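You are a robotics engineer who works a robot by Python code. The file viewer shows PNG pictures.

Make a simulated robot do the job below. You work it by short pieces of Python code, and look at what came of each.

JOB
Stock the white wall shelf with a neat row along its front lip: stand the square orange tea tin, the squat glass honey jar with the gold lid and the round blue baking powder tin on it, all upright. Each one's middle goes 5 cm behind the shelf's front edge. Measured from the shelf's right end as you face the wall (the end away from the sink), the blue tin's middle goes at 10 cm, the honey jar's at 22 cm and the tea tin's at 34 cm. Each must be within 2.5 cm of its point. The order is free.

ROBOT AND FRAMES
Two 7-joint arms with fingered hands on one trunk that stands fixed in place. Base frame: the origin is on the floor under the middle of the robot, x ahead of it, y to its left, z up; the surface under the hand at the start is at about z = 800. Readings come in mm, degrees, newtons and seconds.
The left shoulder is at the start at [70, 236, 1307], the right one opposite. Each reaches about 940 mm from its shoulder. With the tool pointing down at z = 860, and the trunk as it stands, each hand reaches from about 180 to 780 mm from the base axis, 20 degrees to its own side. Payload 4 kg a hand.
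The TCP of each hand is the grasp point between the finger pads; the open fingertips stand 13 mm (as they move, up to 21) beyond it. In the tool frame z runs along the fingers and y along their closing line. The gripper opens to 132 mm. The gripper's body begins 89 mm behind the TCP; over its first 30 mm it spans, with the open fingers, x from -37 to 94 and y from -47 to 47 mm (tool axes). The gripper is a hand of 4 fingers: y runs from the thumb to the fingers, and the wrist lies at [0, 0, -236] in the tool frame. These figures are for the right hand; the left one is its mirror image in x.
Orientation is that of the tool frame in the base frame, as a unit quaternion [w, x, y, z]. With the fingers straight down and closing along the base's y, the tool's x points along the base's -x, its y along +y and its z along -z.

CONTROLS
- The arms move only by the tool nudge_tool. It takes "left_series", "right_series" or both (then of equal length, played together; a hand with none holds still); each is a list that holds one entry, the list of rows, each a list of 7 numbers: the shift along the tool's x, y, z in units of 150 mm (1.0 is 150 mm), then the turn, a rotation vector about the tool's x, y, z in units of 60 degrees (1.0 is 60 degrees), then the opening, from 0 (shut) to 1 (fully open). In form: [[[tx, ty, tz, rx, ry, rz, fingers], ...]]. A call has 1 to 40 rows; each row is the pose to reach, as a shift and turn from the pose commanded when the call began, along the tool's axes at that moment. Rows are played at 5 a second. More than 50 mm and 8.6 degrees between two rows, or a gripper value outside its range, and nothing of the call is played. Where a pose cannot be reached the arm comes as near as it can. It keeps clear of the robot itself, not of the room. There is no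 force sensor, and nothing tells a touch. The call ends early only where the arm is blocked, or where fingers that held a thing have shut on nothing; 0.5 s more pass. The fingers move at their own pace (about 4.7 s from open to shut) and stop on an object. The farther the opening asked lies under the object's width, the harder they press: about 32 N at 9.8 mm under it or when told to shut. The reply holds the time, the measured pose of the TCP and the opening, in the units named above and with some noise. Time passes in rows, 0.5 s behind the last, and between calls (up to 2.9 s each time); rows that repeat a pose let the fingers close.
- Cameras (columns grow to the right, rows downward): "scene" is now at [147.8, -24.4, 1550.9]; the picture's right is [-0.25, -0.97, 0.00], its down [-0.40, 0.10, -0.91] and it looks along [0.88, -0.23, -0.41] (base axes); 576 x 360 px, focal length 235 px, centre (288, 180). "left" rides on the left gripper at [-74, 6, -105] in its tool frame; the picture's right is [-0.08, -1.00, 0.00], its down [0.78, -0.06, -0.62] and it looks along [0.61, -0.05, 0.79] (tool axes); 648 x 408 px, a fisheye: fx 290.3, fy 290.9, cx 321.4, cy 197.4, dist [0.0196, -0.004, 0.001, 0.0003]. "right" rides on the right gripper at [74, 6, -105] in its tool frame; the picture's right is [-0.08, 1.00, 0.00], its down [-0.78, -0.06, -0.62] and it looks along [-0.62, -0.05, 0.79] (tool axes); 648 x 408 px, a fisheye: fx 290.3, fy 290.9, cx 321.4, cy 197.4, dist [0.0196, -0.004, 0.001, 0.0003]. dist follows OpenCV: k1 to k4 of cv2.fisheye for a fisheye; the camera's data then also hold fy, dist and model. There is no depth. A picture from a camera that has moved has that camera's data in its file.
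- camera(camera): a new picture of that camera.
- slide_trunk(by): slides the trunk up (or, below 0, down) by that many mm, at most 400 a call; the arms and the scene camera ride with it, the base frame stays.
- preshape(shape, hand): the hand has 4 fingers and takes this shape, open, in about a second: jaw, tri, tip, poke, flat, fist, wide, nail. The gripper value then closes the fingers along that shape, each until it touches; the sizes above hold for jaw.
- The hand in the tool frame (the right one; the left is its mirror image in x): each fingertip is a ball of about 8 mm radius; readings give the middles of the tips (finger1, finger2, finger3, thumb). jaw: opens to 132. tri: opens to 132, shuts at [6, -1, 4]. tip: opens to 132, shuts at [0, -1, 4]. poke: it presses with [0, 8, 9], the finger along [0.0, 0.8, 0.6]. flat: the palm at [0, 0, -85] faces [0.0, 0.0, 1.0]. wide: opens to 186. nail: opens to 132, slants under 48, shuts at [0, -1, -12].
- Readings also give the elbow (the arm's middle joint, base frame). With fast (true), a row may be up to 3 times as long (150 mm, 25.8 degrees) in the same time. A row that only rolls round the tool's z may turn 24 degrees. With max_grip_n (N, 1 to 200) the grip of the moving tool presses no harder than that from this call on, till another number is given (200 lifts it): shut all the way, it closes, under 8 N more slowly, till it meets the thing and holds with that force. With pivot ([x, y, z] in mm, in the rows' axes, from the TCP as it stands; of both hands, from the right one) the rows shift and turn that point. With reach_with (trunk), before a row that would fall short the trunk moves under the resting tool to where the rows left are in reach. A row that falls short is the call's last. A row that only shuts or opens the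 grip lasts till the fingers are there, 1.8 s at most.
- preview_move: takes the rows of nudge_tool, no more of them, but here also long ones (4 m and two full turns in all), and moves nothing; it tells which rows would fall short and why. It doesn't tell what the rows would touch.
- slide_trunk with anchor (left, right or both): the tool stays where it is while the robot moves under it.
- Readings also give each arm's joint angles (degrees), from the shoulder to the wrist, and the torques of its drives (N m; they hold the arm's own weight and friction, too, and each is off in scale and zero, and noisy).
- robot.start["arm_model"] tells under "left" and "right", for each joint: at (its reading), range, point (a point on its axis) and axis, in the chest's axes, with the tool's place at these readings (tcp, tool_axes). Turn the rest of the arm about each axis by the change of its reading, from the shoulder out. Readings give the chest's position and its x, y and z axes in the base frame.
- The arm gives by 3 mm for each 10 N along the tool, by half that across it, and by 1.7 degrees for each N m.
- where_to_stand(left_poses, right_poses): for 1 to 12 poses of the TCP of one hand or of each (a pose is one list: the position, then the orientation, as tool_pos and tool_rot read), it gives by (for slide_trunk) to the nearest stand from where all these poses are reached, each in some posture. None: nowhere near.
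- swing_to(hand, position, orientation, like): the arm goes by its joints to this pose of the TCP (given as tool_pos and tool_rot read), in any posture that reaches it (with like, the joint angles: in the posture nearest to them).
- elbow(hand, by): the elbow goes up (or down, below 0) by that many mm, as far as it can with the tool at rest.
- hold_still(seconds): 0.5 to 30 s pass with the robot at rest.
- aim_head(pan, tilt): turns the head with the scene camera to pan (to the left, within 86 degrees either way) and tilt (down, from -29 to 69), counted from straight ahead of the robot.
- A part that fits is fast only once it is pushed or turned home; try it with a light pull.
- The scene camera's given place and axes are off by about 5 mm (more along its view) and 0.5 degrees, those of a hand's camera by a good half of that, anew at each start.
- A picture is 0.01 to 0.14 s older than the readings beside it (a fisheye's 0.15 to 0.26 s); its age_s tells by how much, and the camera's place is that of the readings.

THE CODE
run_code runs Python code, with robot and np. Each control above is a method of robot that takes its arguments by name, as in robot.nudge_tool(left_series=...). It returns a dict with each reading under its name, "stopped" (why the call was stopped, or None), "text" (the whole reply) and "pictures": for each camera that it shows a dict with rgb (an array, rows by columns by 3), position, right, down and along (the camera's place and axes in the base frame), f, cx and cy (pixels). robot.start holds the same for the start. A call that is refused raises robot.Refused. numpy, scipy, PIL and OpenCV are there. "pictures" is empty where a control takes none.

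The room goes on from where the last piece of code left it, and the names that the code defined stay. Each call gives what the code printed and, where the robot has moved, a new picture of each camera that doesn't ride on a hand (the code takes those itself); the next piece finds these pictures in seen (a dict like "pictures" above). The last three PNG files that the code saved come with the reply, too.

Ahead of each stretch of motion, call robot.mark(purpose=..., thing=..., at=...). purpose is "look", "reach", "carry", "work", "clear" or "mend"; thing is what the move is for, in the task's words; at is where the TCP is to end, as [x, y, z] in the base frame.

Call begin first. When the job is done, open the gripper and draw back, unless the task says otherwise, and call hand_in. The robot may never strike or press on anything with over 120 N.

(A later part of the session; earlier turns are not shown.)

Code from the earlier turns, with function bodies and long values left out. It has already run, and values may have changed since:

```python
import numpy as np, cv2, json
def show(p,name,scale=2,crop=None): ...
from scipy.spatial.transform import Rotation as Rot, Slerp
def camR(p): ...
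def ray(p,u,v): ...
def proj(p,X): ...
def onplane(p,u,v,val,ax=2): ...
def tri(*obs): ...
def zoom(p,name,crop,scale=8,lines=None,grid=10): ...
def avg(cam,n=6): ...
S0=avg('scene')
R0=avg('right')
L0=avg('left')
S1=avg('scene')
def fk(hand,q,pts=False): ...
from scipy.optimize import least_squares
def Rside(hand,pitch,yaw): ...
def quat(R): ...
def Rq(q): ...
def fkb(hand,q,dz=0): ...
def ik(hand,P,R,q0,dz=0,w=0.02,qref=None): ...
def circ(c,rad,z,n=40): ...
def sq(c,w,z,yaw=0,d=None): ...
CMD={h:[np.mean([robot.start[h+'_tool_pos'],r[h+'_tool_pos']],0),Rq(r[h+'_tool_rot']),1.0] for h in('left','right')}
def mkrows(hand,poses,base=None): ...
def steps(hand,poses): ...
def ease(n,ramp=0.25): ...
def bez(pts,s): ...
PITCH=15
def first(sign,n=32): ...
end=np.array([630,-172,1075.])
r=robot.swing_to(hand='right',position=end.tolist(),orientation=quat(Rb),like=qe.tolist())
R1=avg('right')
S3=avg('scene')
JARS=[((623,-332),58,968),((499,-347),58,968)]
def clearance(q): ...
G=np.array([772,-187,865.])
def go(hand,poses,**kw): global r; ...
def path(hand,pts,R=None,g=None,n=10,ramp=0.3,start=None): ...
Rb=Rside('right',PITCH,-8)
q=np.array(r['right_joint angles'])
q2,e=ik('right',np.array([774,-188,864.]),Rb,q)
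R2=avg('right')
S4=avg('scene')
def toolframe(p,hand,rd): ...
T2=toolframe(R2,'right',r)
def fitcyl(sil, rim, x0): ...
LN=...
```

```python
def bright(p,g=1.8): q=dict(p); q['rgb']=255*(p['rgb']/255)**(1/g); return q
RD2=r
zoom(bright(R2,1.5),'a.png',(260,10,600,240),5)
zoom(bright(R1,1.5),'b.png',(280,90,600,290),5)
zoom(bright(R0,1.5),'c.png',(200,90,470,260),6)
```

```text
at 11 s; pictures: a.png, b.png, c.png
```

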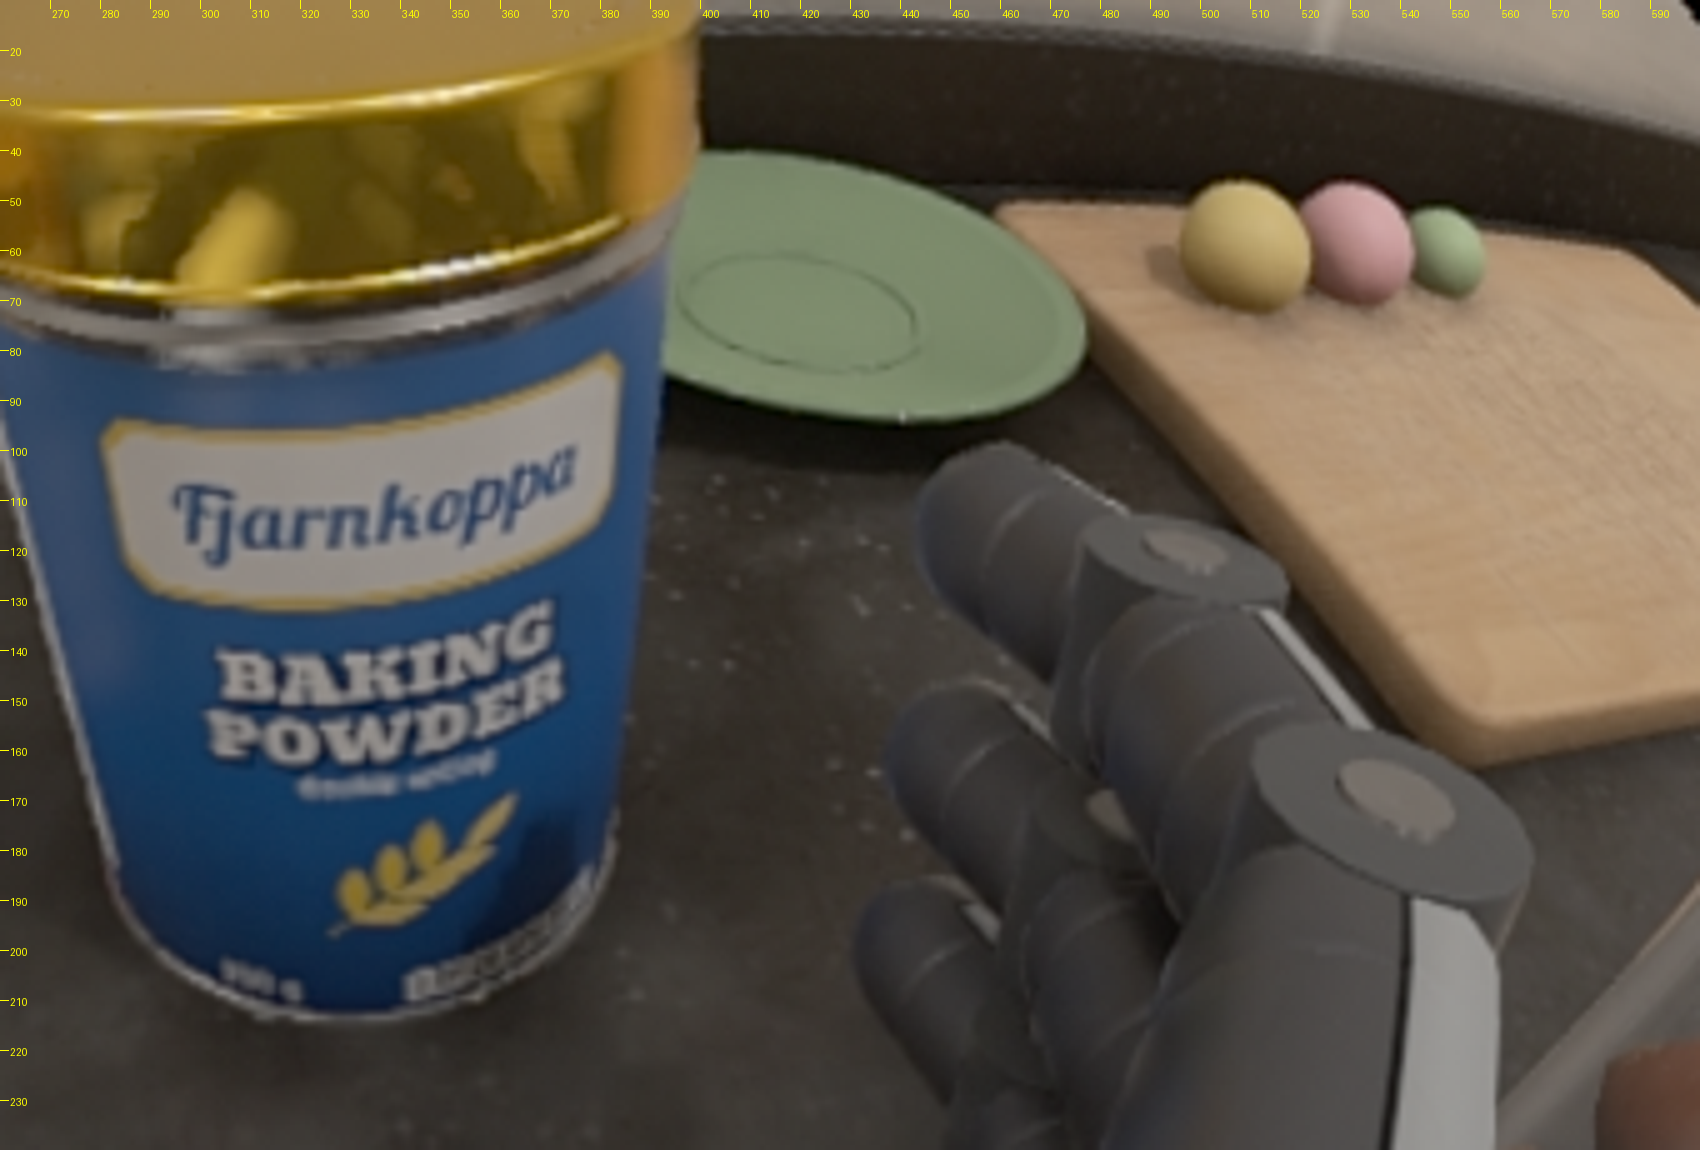

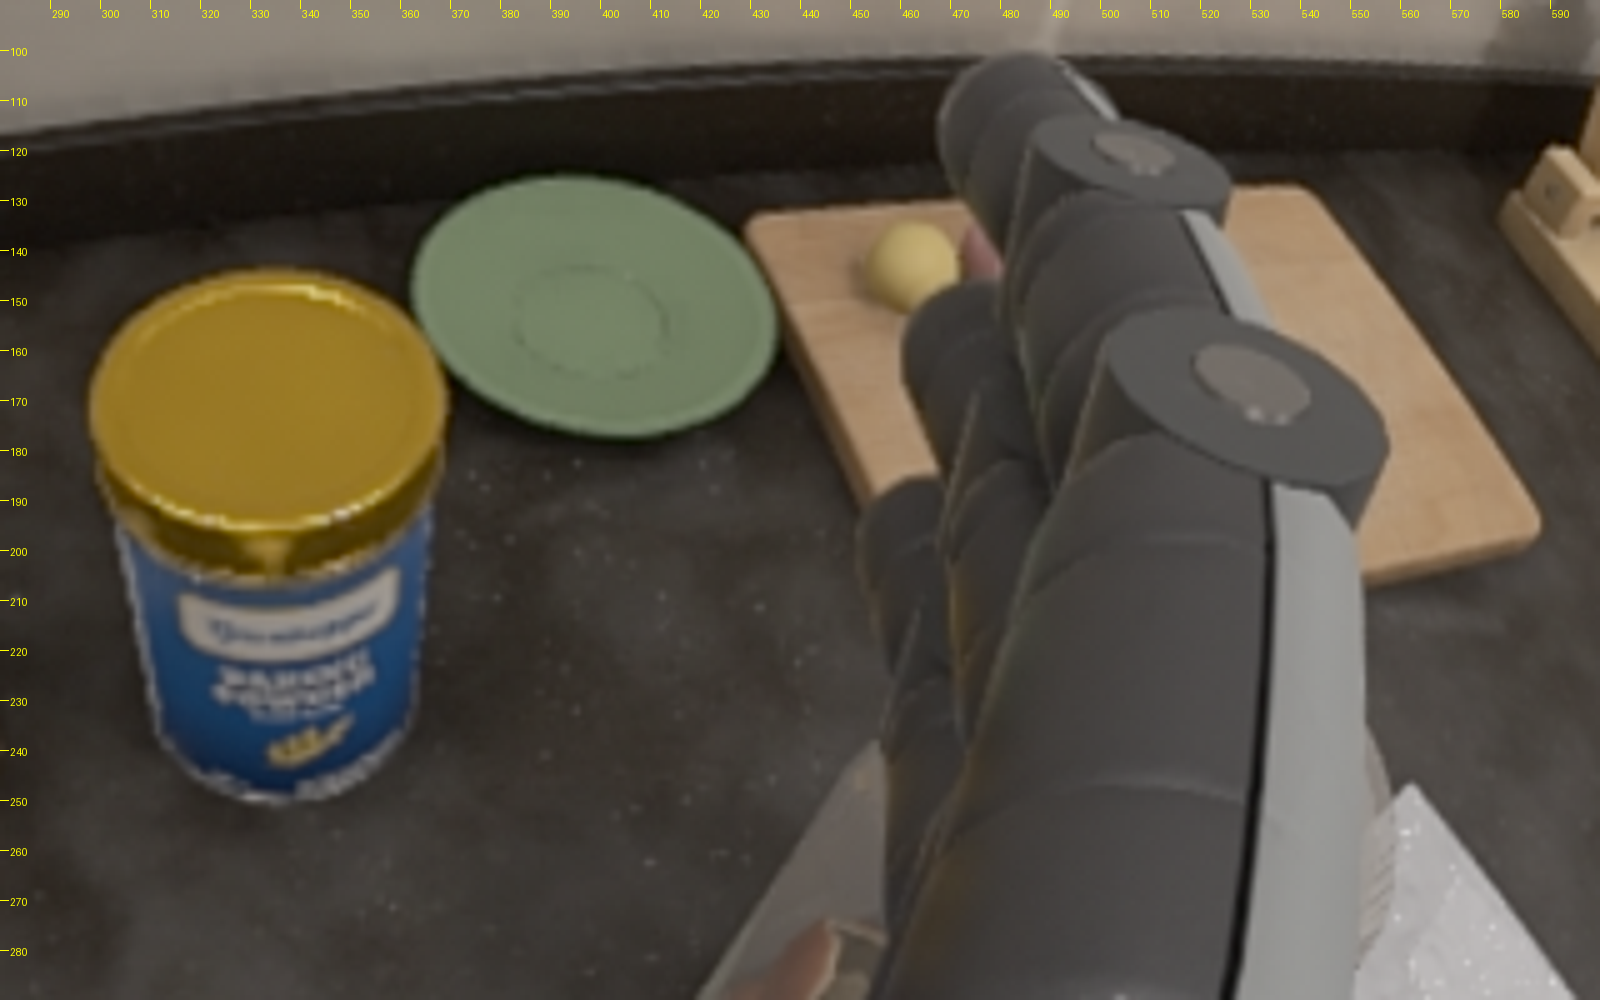

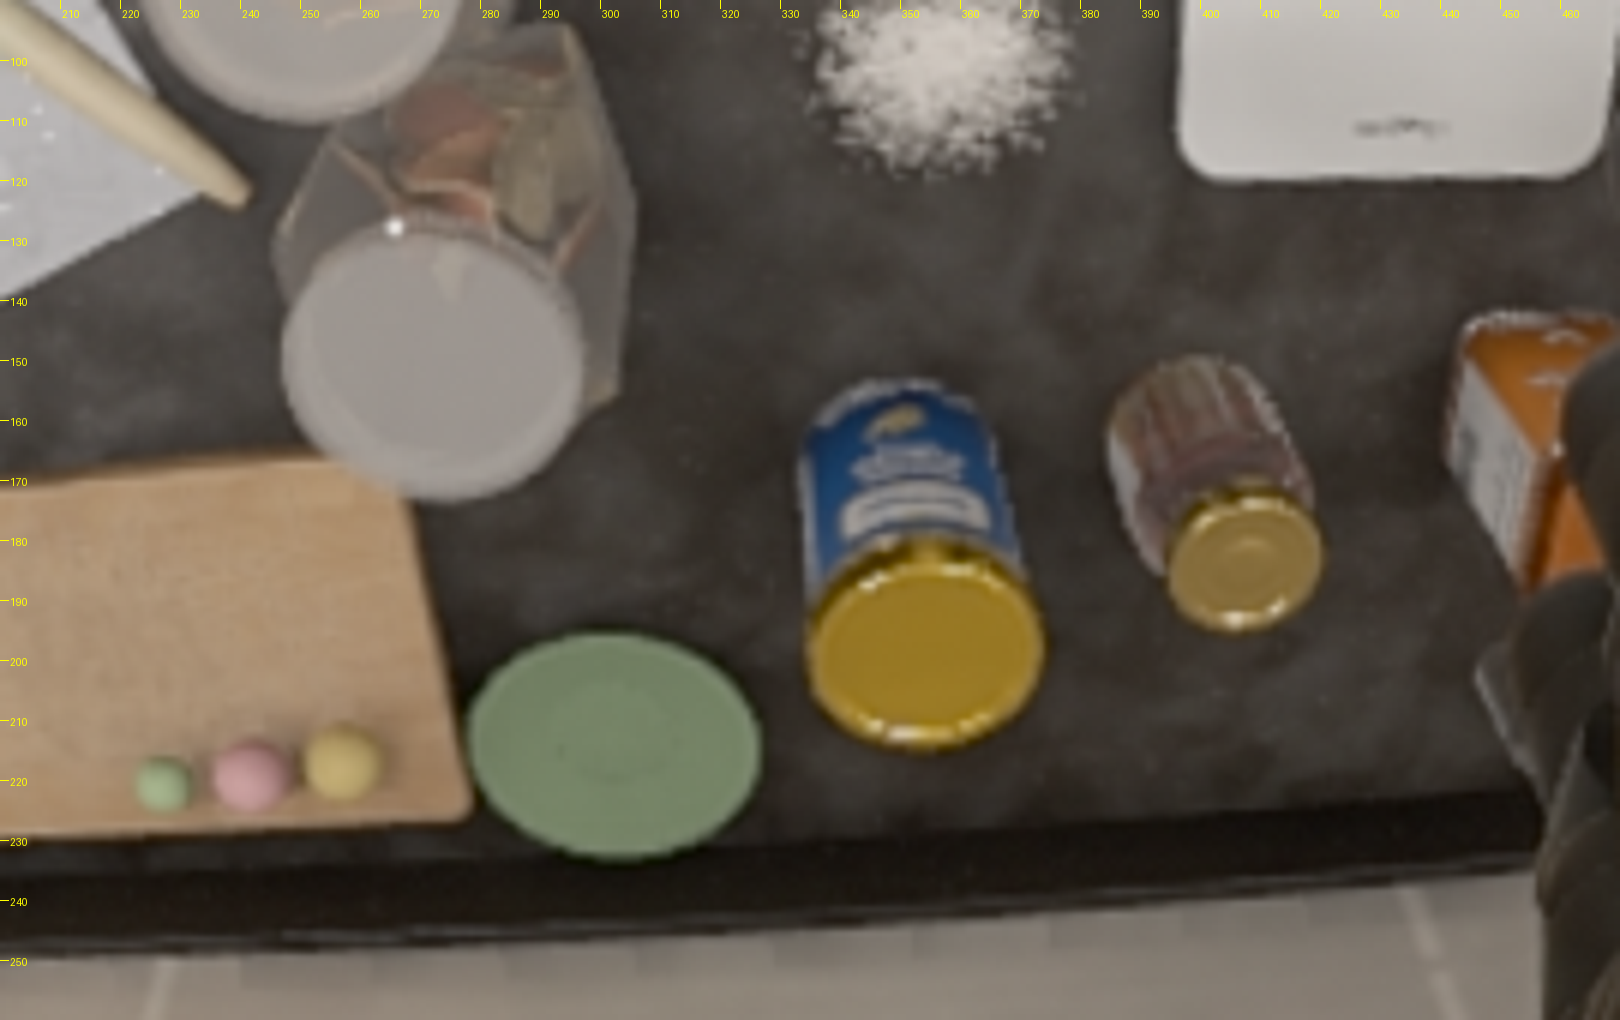

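```python
IM=dict(S0=S0,S1=S1,S3=S3,S4=S4,R0=R0,R1=R1,R2=R2,L0=L0)
a_=lambda x,y:('R2',260+x/5,10+y/5); b_=lambda x,y:('R1',280+x/5,90+y/5); c_=lambda x,y:('R0',200+x/6,90+y/6); d_=lambda x,y:('S4',240+x/6,220+y/6)
h2=lambda n,x,y:(n,x/2,y/2); h3=lambda n,x,y:(n,x/3,y/3)
OBS=dict(
yellow=[a_(1245,246),b_(913,267),c_(342,763),d_(728,176),h3('S0',1008,762)],
pink=[a_(1355,243),c_(251,775),d_(784,165),h3('S0',1033,753)],
green=[a_(1446,252),c_(164,785),d_(836,158),h3('S0',1059,749)],
plate=[a_(798,311),b_(591,320),c_(612,731),d_(558,204)],
board=[a_(999,205),b_(749,219),c_(469,817),d_(640,152)],
labTL=[a_(108,425),b_(180,596),c_(988,531)],
labTR=[a_(617,358),b_(398,566),c_(846,542)],
wheat=[a_(392,868),b_(293,744)],
wheat2=[a_(495,817),b_(342,724)],
speck1=[a_(803,541),b_(580,463)],speck2=[a_(871,543),b_(669,459)],speck3=[a_(860,604),b_(633,531)],speck4=[a_(903,772),b_(759,607)],
cap=[h2('R2',119,194),h2('R1',312,315),('S0',206.8,265.8),h3('S3',701,754)],
salt=[h3('S0',886,1015),h2('R0',713,199),h2('L0',1002,127),h2('R1',675,690)],
text=[h3('S0',718,1021),c_(1401,127),h2('L0',882,74),h2('R2',154,760),d_(133,623)],
btn=[h2('R0',827,61),h2('L0',891,237)],
bluetop=[('S0',288.1,266.7),('R0',354.4,199.2),('R1',333.7,169.0)],
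honeytop=[('S0',255.3,281.3),('R0',407.6,183.8),('R1',238.0,203.6),h2('R2',251,225)],
tile1=[h3('S0',662,761),c_(1403,882),h2('R1',395,262),h2('R2',249,131),h3('S3',742,722)],
tile2=[h3('S0',1044,699),c_(170,960),b_(1045,53),a_(1322,55),d_(810,54)],
jar1=[h3('S0',1033,846),c_(433,366),d_(781,353)],
brushhole=[h2('L0',522,64),h2('R0',1109,205),h2('R1',80,674)],
boardFR=[b_(1538,530),d_(1168,313),h3('S0',1214,811)],
paper=[b_(1411,784),d_(1058,452),h2('R0',392,284),h3('S0',1170,882)],
)
def corr(p,e):
    q=dict(p); Rm=camR(p)@Rot.from_rotvec(np.radians(e[3:])).as_matrix()
    q['position']=np.array(p['position'])+camR(p)@e[:3]; q['right'],q['down'],q['along']=Rm.T; return q
def bundle(verbose=True):
    global ERR,PT
    names=list(OBS); ims=list(IM)
    X0=np.array([tri(*[(IM[i],u,v) for i,u,v in OBS[n]])[0] for n in names])
    sig={'S':[3,3,5,.35,.35,.35],'R':[2,2,3,.25,.25,.25],'L':[2,2,3,.25,.25,.25]}
    def f(x):
        E={k:x[6*j:6*j+6] for j,k in enumerate('SRL')}; D=x[18:18+6*len(ims)].reshape(-1,6); X=x[18+6*len(ims):].reshape(-1,3)
        C={i:corr(IM[i],E[i[0]]+D[j]) for j,i in enumerate(ims)}
        out=[(proj(C[i],X[j])[0]-[u,v])/0.6 for j,n in enumerate(names) for i,u,v in OBS[n]]
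        return np.r_[np.concatenate(out),np.concatenate([E[k]/sig[k] for k in 'SRL']),(D/[.3,.3,.3,.05,.05,.05]).ravel()]
    s=least_squares(f,np.r_[np.zeros(18+6*len(ims)),X0.ravel()],loss='soft_l1',f_scale=2)
    ERR={k:s.x[6*j:6*j+6] for j,k in enumerate('SRL')}; PT=dict(zip(names,s.x[18+6*len(ims):].reshape(-1,3))); k=0
    print(ERR)
    for n in names:
        m=len(OBS[n]); 
        if verbose is True or n in verbose: print(n,PT[n].round(1),(np.linalg.norm(s.fun[k:k+2*m].reshape(-1,2),axis=1)*.6).round(1))
        k+=2*m
bundle()
C=lambda n:corr(IM[n],ERR[n[0]])
cv=lambda o:(C(o[0]),o[1],o[2])
print('blue',fitcyl([cv(o) for o in (a_(20,510),a_(85,780),a_(655,450),a_(625,720),b_(122,560),b_(146,680),b_(430,560),b_(420,680))],[cv(o) for o in (a_(350,1022),a_(180,985),a_(540,966),b_(280,802),c_(893,378))],[775,-188,40,797]))
```

```text
{'S': array([ 0.559,  0.182,  2.535,  0.33 , -0.027, -0.22 ]), 'R': array([-1.48 ,  3.865,  0.184,  0.262,  0.08 , -0.193]), 'L': array([-0.321,  0.779, -0.602, -0.076,  0.016, -0.095])}
yellow [ 886.2 -436.8  834. ] [0.1 0.5 0.3 0.2 0.4]
pink [ 889.9 -480.8  835.2] [0.1 0.3 0.2 0.3]
green [ 894.1 -525.   832.9] [0.  0.1 0.1 0.2]
plate [ 898.  -317.6  809.9] [0.1 0.2 0.7 0.3]
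board [ 931.8 -390.1  821.3] [0.6 0.4 0.6 0. ]
labTL [ 736.8 -163.8  900.7] [0.3 1.1 0.4]
labTR [ 738.3 -213.6  899.7] [0.1 0.3 0.5]
wheat [ 728.3 -187.2  839.8] [0.3 0.6]
wheat2 [ 729.7 -200.1  844.4] [0.2 0.5]
speck1 [ 869.8 -313.2  763.5] [0.6 1.1]
speck2 [ 888.6 -347.3  743.1] [1.2 4.4]
speck3 [ 836.7 -314.   770.2] [1.1 4.1]
speck4 [1059.8 -518.5  437.6] [ 2.1 15.1]
cap [897.4 101.6 879.8] [0.1 0.2 0.3 0.3]
salt [ 599.8 -168.2  799.4] [0.1 0.2 0.2 0.2]
text [622.9   1.  820.5] [0.1 0.  0.2 0.1 0.2]
btn [448.2 -53.9 820.6] [0. 0.]
bluetop [ 770.  -188.3  927.5] [0.1 0.1 0.1]
honeytop [760.4 -69.4 899.4] [0.2 0.8 1.1 0.7]
tile1 [984.   50.  854.7] [0.7 0.6 0.5 0.4 0.2]
tile2 [ 985.3 -545.1  856.5] [0.4 0.5 0.5 0.4 0.1]
jar1 [ 620.8 -330.1  970.8] [0.7 0.3 0.2]
brushhole [590.6 355.6 807.8] [0.3 1.5 0.5]
boardFR [ 740.3 -679.   819.3] [0.  0.1 0.2]
paper [ 662.4 -551.8  807.7] [0.2 0.1 0.5 0.6]
blue (array([ 763.2, -188. ,   38.2,  812. ]), array([-1.7, -1. , -0.2, -0.1,  1.4,  1.1, -0.2,  0.3, -1.1,  0.4,  0.3,
        0.4,  0.5,  0. ]))
at 11 s; pictures: none, as the robot has not moved
```

```python
for k in('speck1','speck2','speck3','speck4'): OBS.pop(k)
bundle()
print('blue',fitcyl([cv(o) for o in (a_(20,510),a_(85,780),a_(655,450),a_(625,720),b_(122,560),b_(146,680),b_(430,560),b_(420,680))],[cv(o) for o in (a_(350,1022),a_(180,985),a_(540,966),b_(280,802),c_(893,378))],[775,-188,40,797]))
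B=PT['bluetop'];H=PT['honeytop']
LN=[circ(B,40.5,B[2]),circ(B,39.5,806),circ(B,39,900),circ(H,29,H[2]),circ(H,33,806),circ(H,35,868)]
zoom(bright(C('R2'),1.5),'a.png',(0,0,480,300),3,LN,50);zoom(bright(C('R1'),1.5),'b.png',(200,130,390,275),7,LN)
```

```text
{'S': array([ 0.671,  0.366,  3.274,  0.33 , -0.016, -0.209]), 'R': array([-1.423,  3.528,  0.077,  0.237,  0.079, -0.178]), 'L': array([-0.29 ,  0.848, -0.742, -0.083,  0.019, -0.075])}
yellow [ 885.9 -436.5  834.3] [0.3 0.2 0.3 0.2 0.4]
pink [ 890.  -480.6  835.4] [0.2 0.4 0.3 0.3]
green [ 894.2 -524.8  833. ] [0.1 0.1 0.  0.3]
plate [ 897.1 -317.3  810.7] [0.2 0.1 0.7 0.3]
board [ 931.2 -389.8  821.8] [0.4 0.1 0.6 0. ]
labTL [ 735.9 -163.9  901.6] [0.3 1.  0.4]
labTR [ 737.7 -213.4  900.4] [0.1 0.4 0.5]
wheat [ 726.6 -187.   842.4] [0.2 0.4]
wheat2 [ 728.4 -199.8  846.4] [0.1 0.2]
cap [896.6 100.7 880.5] [0.2 0.2 0.3 0.3]
salt [ 599.5 -168.3  799.9] [0.1 0.1 0.1 0.1]
text [623.    0.9 820.9] [0.2 0.1 0.2 0.  0.2]
btn [448.1 -54.  821.1] [0. 0.]
bluetop [ 769.1 -188.4  928.2] [0.1 0.1 0. ]
honeytop [760.  -69.8 900.1] [0.3 0.9 1.2 0.8]
tile1 [982.9  49.2 855.5] [0.8 0.5 0.6 0.4 0.2]
tile2 [ 985.  -544.9  856.7] [0.4 0.5 0.3 0.2 0.1]
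jar1 [ 620.4 -329.8  971.4] [0.7 0.3 0.2]
brushhole [590.5 355.4 808.1] [0.3 1.5 0.5]
boardFR [ 738.9 -677.3  820.8] [0.  0.1 0.1]
paper [ 661.5 -550.7  809.1] [0.1 0.1 0.4 0.6]
blue (array([ 762.8, -188. ,   38.1,  812.8]), array([-1.7, -1.1, -0.2, -0.1,  1.4,  1.2, -0.2,  0.3, -1.2,  0.4,  0.2,
        0.3,  0.7,  0. ]))
at 11 s; pictures: a.png, b.png
```

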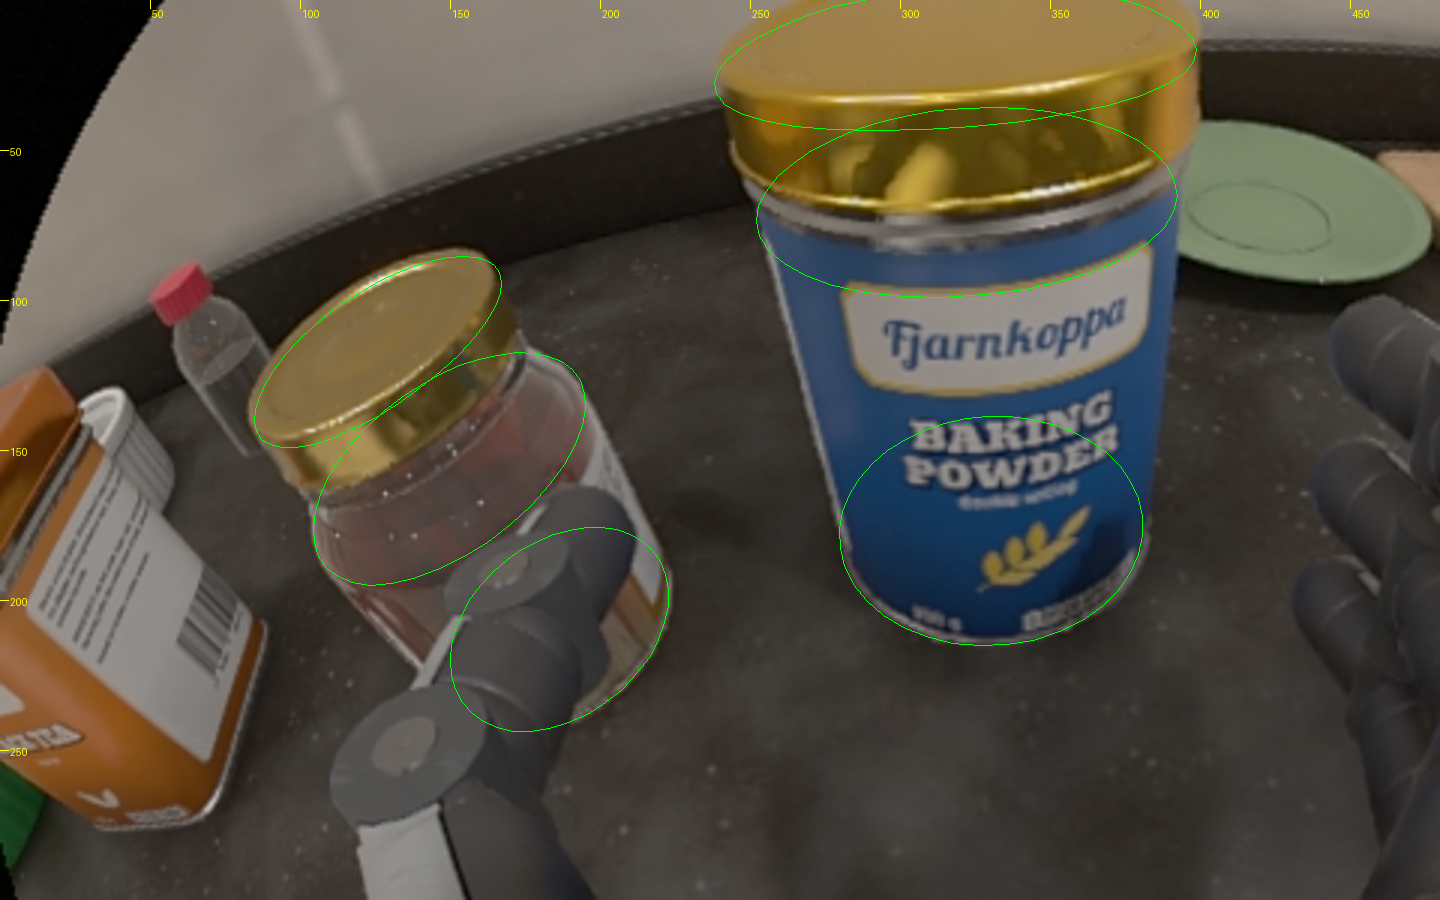

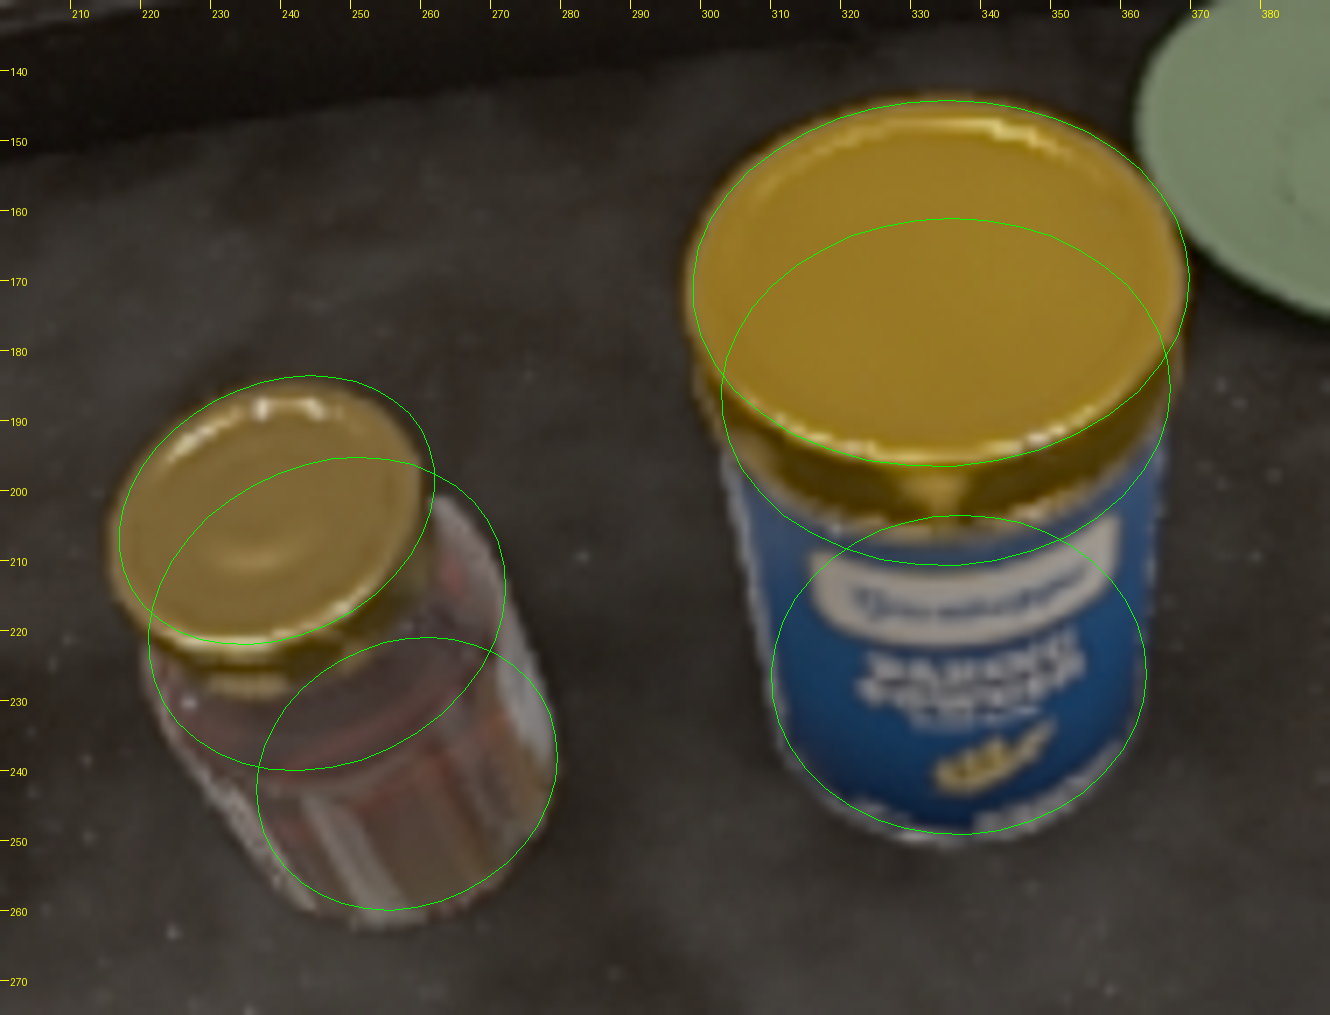

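```python
G=np.array([765.5,-188.5,875.])
robot.mark(purpose='reach',thing='round blue baking powder tin',at=G.tolist())
ps=path('right',[G],n=5,ramp=0.4)
ps=[(p,R,g) for (p,R,_),g in zip(ps,(0.77,0.73,0.73,0.73,0.73))]+[(G,Rb,0.45)]
go('right',ps)
R3=avg('right'); RD3=r; S5=avg('scene'); show(bright(R3,1.4),'r.png',2); zoom(S5,'s.png',(240,220,440,360),6)
```

```text
t 13.6 stopped None pos [763.8, -188.6, 874.0] cmd [ 765.5 -188.5  875. ] roterr [-0.  -0.  -0.1] w 69.8 
 q [37.5, 24.8, -73.6, 70.7, 40.9, -37.2, 141.8] tau [18.4, 1.23, 6.9, 5.03, 1.17, 0.84, -0.07] elbow [278.8, -352.2, 1051.9] chest [6.1, 1.2, 1305.9] 
 tips [[22.7, 43.0, 4.9], [-0.1, 41.4, 5.1], [-22.8, 42.0, 5.5], [-0.1, -45.5, 4.5]]
at 14 s; pictures: scene, r.png, s.png
```

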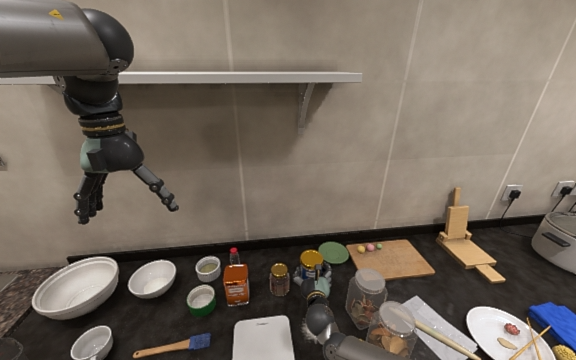

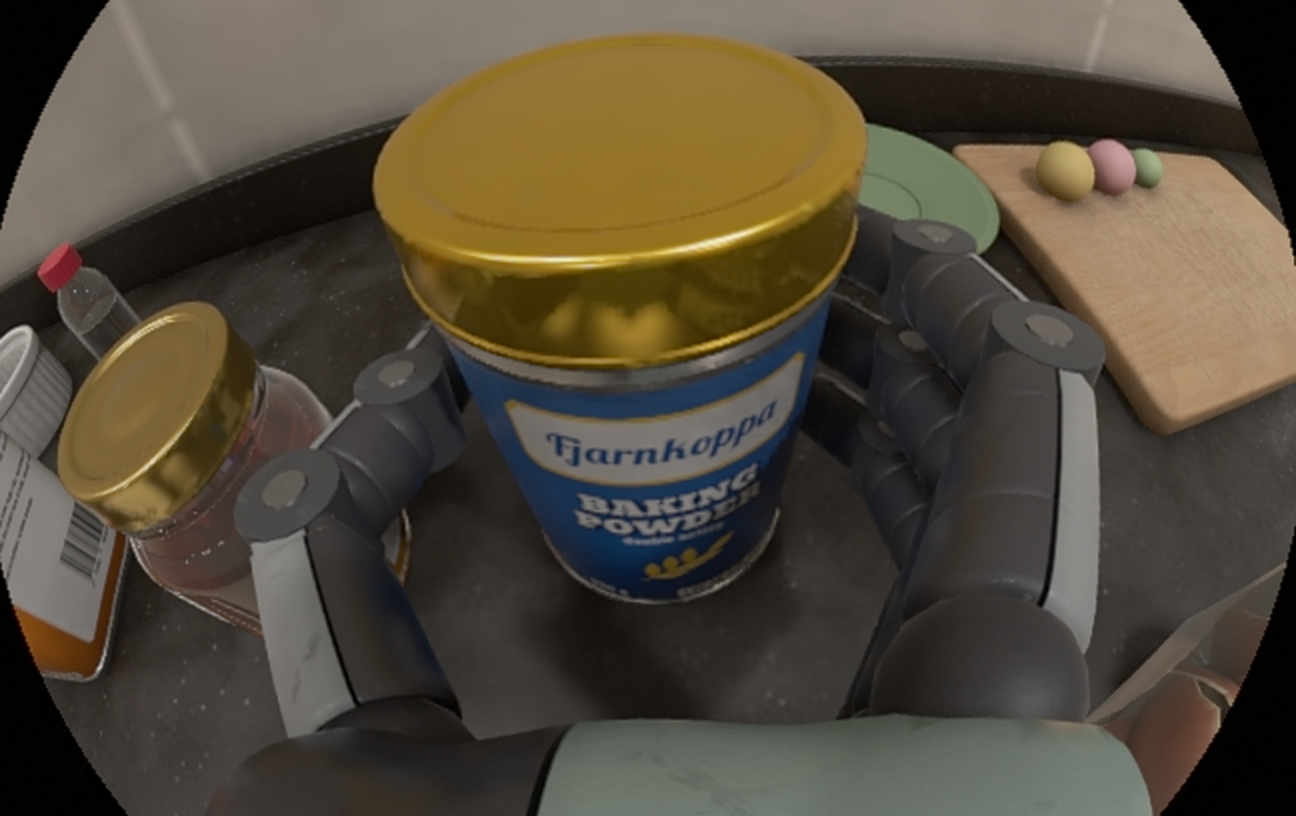

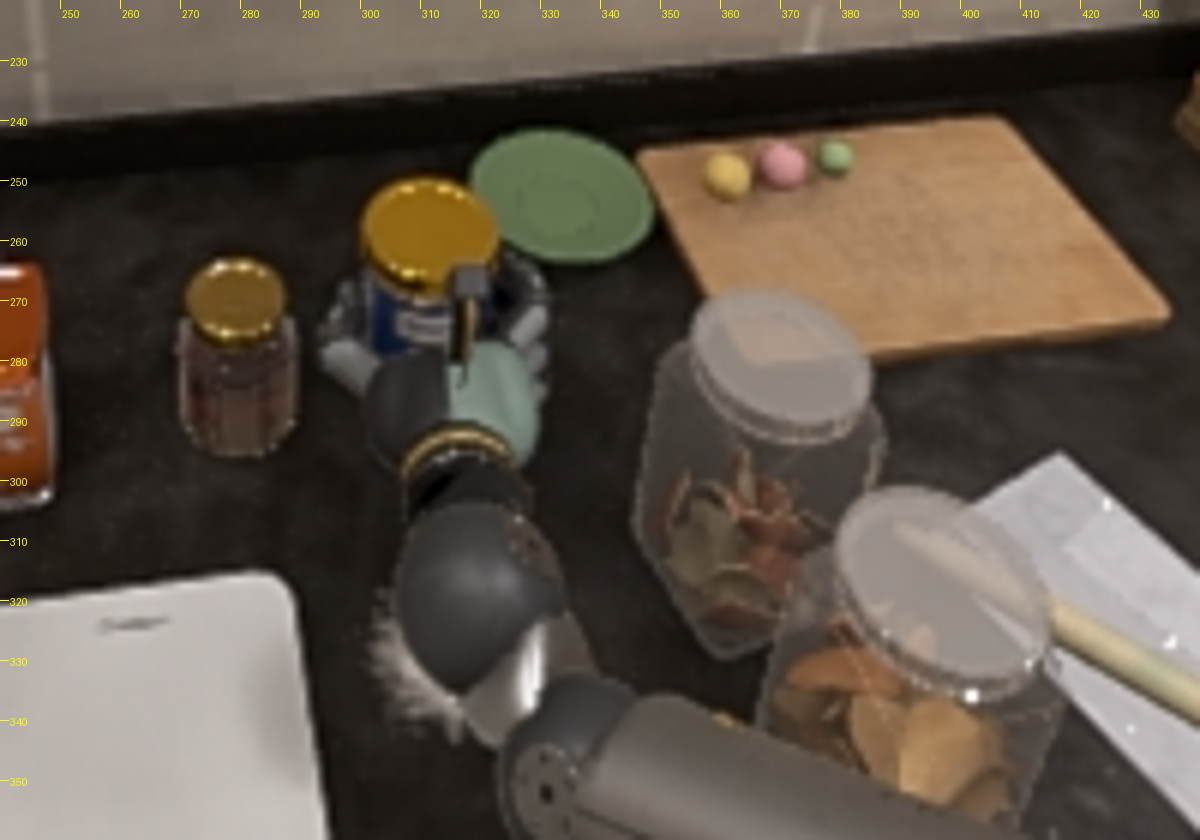

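```python
IM['R3']=R3
for n,(u,v) in dict(yellow=(1065,171),pink=(1110,167),green=(1146,168),cap=(60,266),board=(953,149),tile1=(205,182),tile2=(1089,72)).items(): OBS[n].append(h2('R3',u,v))
bundle(['bluetop','honeytop','yellow','cap','tile1','tile2'])
def fitcirc(pts,x0,fixr=None,fixz=None):
    def f(x):
        out=[]
        for p,u,v in pts:
            q=proj(p,circ(x,x[3],x[2],720)); d=np.linalg.norm(q-[u,v],axis=1); i=min(np.argmin(d),718); t=q[i+1]-q[i]; t/=np.linalg.norm(t); w=np.array([u,v])-q[i]; out.append(t[0]*w[1]-t[1]*w[0])
        if fixr: out.append(10*(x[3]-fixr))
        if fixz: out.append(10*(x[2]-fixz))
        return out
    s=least_squares(f,x0,diff_step=1e-4); return s.x.round(1),s.fun.round(1)
rim3=[cv(h2('R3',*o)) for o in ((405,275),(440,326),(520,359),(620,366),(720,351),(800,311),(848,255))]
rim2=[cv(a_(*o)) for o in ((20,272),(120,291),(300,294),(450,276),(600,233))]+[(C('R2'),244.5,52)]
rim1=[cv(b_(*o)) for o in ((270,578),(160,546),(385,534))]
print('lid rim before',fitcirc(rim2+rim1,[767,-188,912,41]))
print('lid rim all',fitcirc(rim2+rim1+rim3,[767,-188,912,41]))
for rr in (39,40,41): print('lid rim now',fitcirc(rim3,[767,-188,912,41],rr),fitcirc(rim2,[767,-188,912,41],rr))
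bot3=[cv(h2('R3',*o)) for o in ((548,547),(590,589),(660,602),(730,581),(776,530))]
for rr in (38,39,40): print('bottom now',fitcirc(bot3,[767,-188,807,39],rr))
print('shelf',[onplane(C('S1'),322.3,183,984,0)],[onplane(C('S1'),344.4,188.6,x,0) for x in (760,780,800)])
Rp=Rside('right',PITCH,0)
up=path('right',[(755,-187,1060),(640,-180,1100),(660,-190,1500),(690,-195,1640)],Rp,n=24,ramp=0.25)
print(steps('right',up),robot.preview_move(right_series=[mkrows('right',up)])['text'])
q=np.array(r['right_joint angles'])
for i,(p,R,g) in enumerate(up):
    q,e=ik('right',p,R,q)
    if i%2: print(p.round(),q.round(),round(e,1),fkb('right',q)[2][3].round(),round(clearance(q)))
```

```text
{'S': array([ 0.802,  0.002,  2.117,  0.34 , -0.036, -0.184]), 'R': array([-1.6  ,  3.147,  0.181,  0.188,  0.083, -0.17 ]), 'L': array([-0.356,  0.689, -0.706, -0.063,  0.009, -0.089])}
yellow [ 887.2 -437.3  833.2] [0.2 0.2 0.3 0.2 0.4 0.2]
cap [899.9 102.5 878.2] [0.8 0.4 0.3 0.3 0.8]
bluetop [ 770.  -188.5  927.6] [0.1 0.  0. ]
honeytop [760.7 -69.6 899.5] [0.3 0.9 1.2 0.8]
tile1 [987.8  50.7 852.2] [0.7 0.4 0.4 1.5 0.1 0.8]
tile2 [ 985.9 -545.7  856. ] [0.4 0.6 0.3 0.3 0.1 0.1]
lid rim before (array([ 763.6, -187.7,  918.5,   38.6]), array([-0.5, -0.2,  0.1,  0.2,  0.5,  0.1,  0.5,  0.4, -1.2]))
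lid rim all (array([ 763.5, -186.6,  918.3,   38. ]), array([-1.2, -0.6,  0.2,  0.8,  1.9, -1.1,  0.7,  0.1, -0.4,  0.7,  1. ,
       -0.3, -0.9,  0.4, -0.3, -0.4]))
lid rim now (array([ 765.4, -186.6,  917.3,   39. ]), array([-0.1,  0.5, -0.4, -0.7,  0.7,  0.1, -0.2, -0. ])) (array([ 763.1, -188.2,  918.9,   39. ]), array([-0.2,  0. ,  0.2,  0.1, -0.1,  0.1, -0. ]))
lid rim now (array([ 767.6, -186.7,  915.9,   40. ]), array([-0.1,  0.5, -0.4, -0.7,  0.7,  0.1, -0.2, -0. ])) (array([ 766.8, -188.6,  917.5,   40. ]), array([-0.2,  0. ,  0.2,  0.1, -0.1,  0.1, -0. ]))
lid rim now (array([ 769.8, -186.9,  914.5,   41. ]), array([-0.1,  0.5, -0.4, -0.7,  0.7,  0.1, -0.2, -0. ])) (array([ 770.5, -189.1,  916.1,   41. ]), array([-0.2,  0. ,  0.2,  0.1, -0.1,  0.1, -0. ]))
bottom now (array([ 763.5, -187. ,  820.3,   38. ]), array([-0.4,  0.9, -0.5, -0.2,  0.2,  0. ]))
bottom now (array([ 765.6, -187.2,  816.3,   39. ]), array([-0.4,  0.9, -0.5, -0.2,  0.2,  0. ]))
bottom now (array([ 767.8, -187.4,  812.3,   40. ]), array([-0.4,  0.9, -0.5, -0.2,  0.2,  0. ]))
shelf [array([ 984.   , -295.106, 1531.445])] [array([ 760.   , -284.533, 1530.11 ]), array([ 780.   , -293.275, 1528.276]), array([ 800.   , -302.018, 1526.442])]
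(np.float64(43.19422954952321), np.float64(0.4444444444444457)) every row is in reach
right fingertips at the last pose, as now bent (base frame): [[701.0, -238.0, 1661.0], [695.0, -237.0, 1639.0], [689.0, -237.0, 1616.0], [694.0, -150.0, 1639.0]]
[ 764. -188.  889.] [ 38.  26. -73.  73.  40. -38. 141.] 0.0 [ 279. -360. 1055.] 28
[ 758. -188.  932.] [ 39.  30. -72.  82.  40. -44. 138.] 0.0 [ 278. -381. 1067.] 29
[ 739. -187. 1002.] [ 41.  35. -70.  96.  40. -52. 134.] 0.0 [ 276. -411. 1086.] 53
[ 713. -186. 1084.] [ 44.  40. -67. 110.  38. -62. 130.] 0.0 [ 277. -436. 1110.] 102
[ 692. -185. 1168.] [ 43.  41. -54. 120.  28. -72. 128.] 0.0 [ 276. -441. 1114.] 146
[ 679. -186. 1253.] [ 39.  29. -34. 124.  18. -82. 116.] 0.0 [ 290. -387. 1081.] 136
[ 671. -187. 1339.] [ 46.  18. -24. 124.  16. -92. 104.] 0.0 [ 333. -329. 1097.] 113
[ 670. -189. 1425.] [  58.   11.  -18.  118.   14. -100.   97.] 0.0 [ 379. -289. 1151.] 143
[ 674. -191. 1512.] [  71.    6.  -14.  109.   13. -104.   92.] 0.0 [ 409. -260. 1224.] 209
[ 681. -193. 1583.] [  82.    2.  -11.   98.   12. -105.   89.] 0.0 [ 420. -242. 1291.] 276
[ 687. -195. 1626.] [  89.    1.   -9.   89.   11. -104.   88.] 0.0 [ 419. -233. 1333.] 318
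[ 690. -195. 1640.] [  92.    0.   -8.   86.   11. -103.   87.] 0.0 [ 418. -231. 1347.] 333
at 14 s; pictures: scene
```

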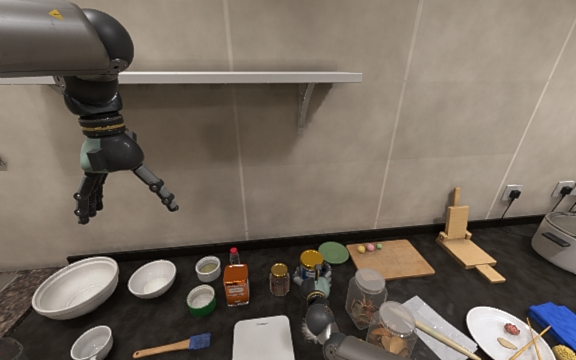

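```python
robot.mark(purpose='carry',thing='round blue baking powder tin',at=[835,-195,1596])
go('right',up)
R4=avg('right'); RD4=r; S6=avg('scene'); IM['R4']=R4; IM['S6']=S6
def shelf(xf=785,yr=-295.5,z=1528,xw=985):
    return [np.c_[np.full(60,xf),np.linspace(yr,500,60),np.full(60,z)],np.c_[np.linspace(xf,xw,20),np.full(20,yr),np.full(20,z)],np.c_[np.full(60,xw),np.linspace(yr,500,60),np.full(60,z)]]
zoom(C('R4'),'r.png',(0,0,648,408),3,shelf(),50); show(S6,'s.png',3)
```

```text
t 19.2 stopped None pos [690.6, -194.4, 1640.9] cmd [ 690. -195. 1640.] roterr [ 0.23 -0.14 -0.11] w 69.7 
 q [91.5, -0.3, -7.1, 87.3, 6.8, -103.5, 90.5] tau [22.73, 0.48, 1.4, 3.38, 0.08, 1.84, -0.09] elbow [416.6, -226.4, 1347.8] chest [6.1, 0.4, 1306.8] 
 tips [[23.2, 42.1, 5.3], [-0.1, 41.4, 5.1], [-22.8, 42.0, 5.5], [-0.1, -45.5, 4.5]]
at 19 s; pictures: scene, r.png, s.png
```

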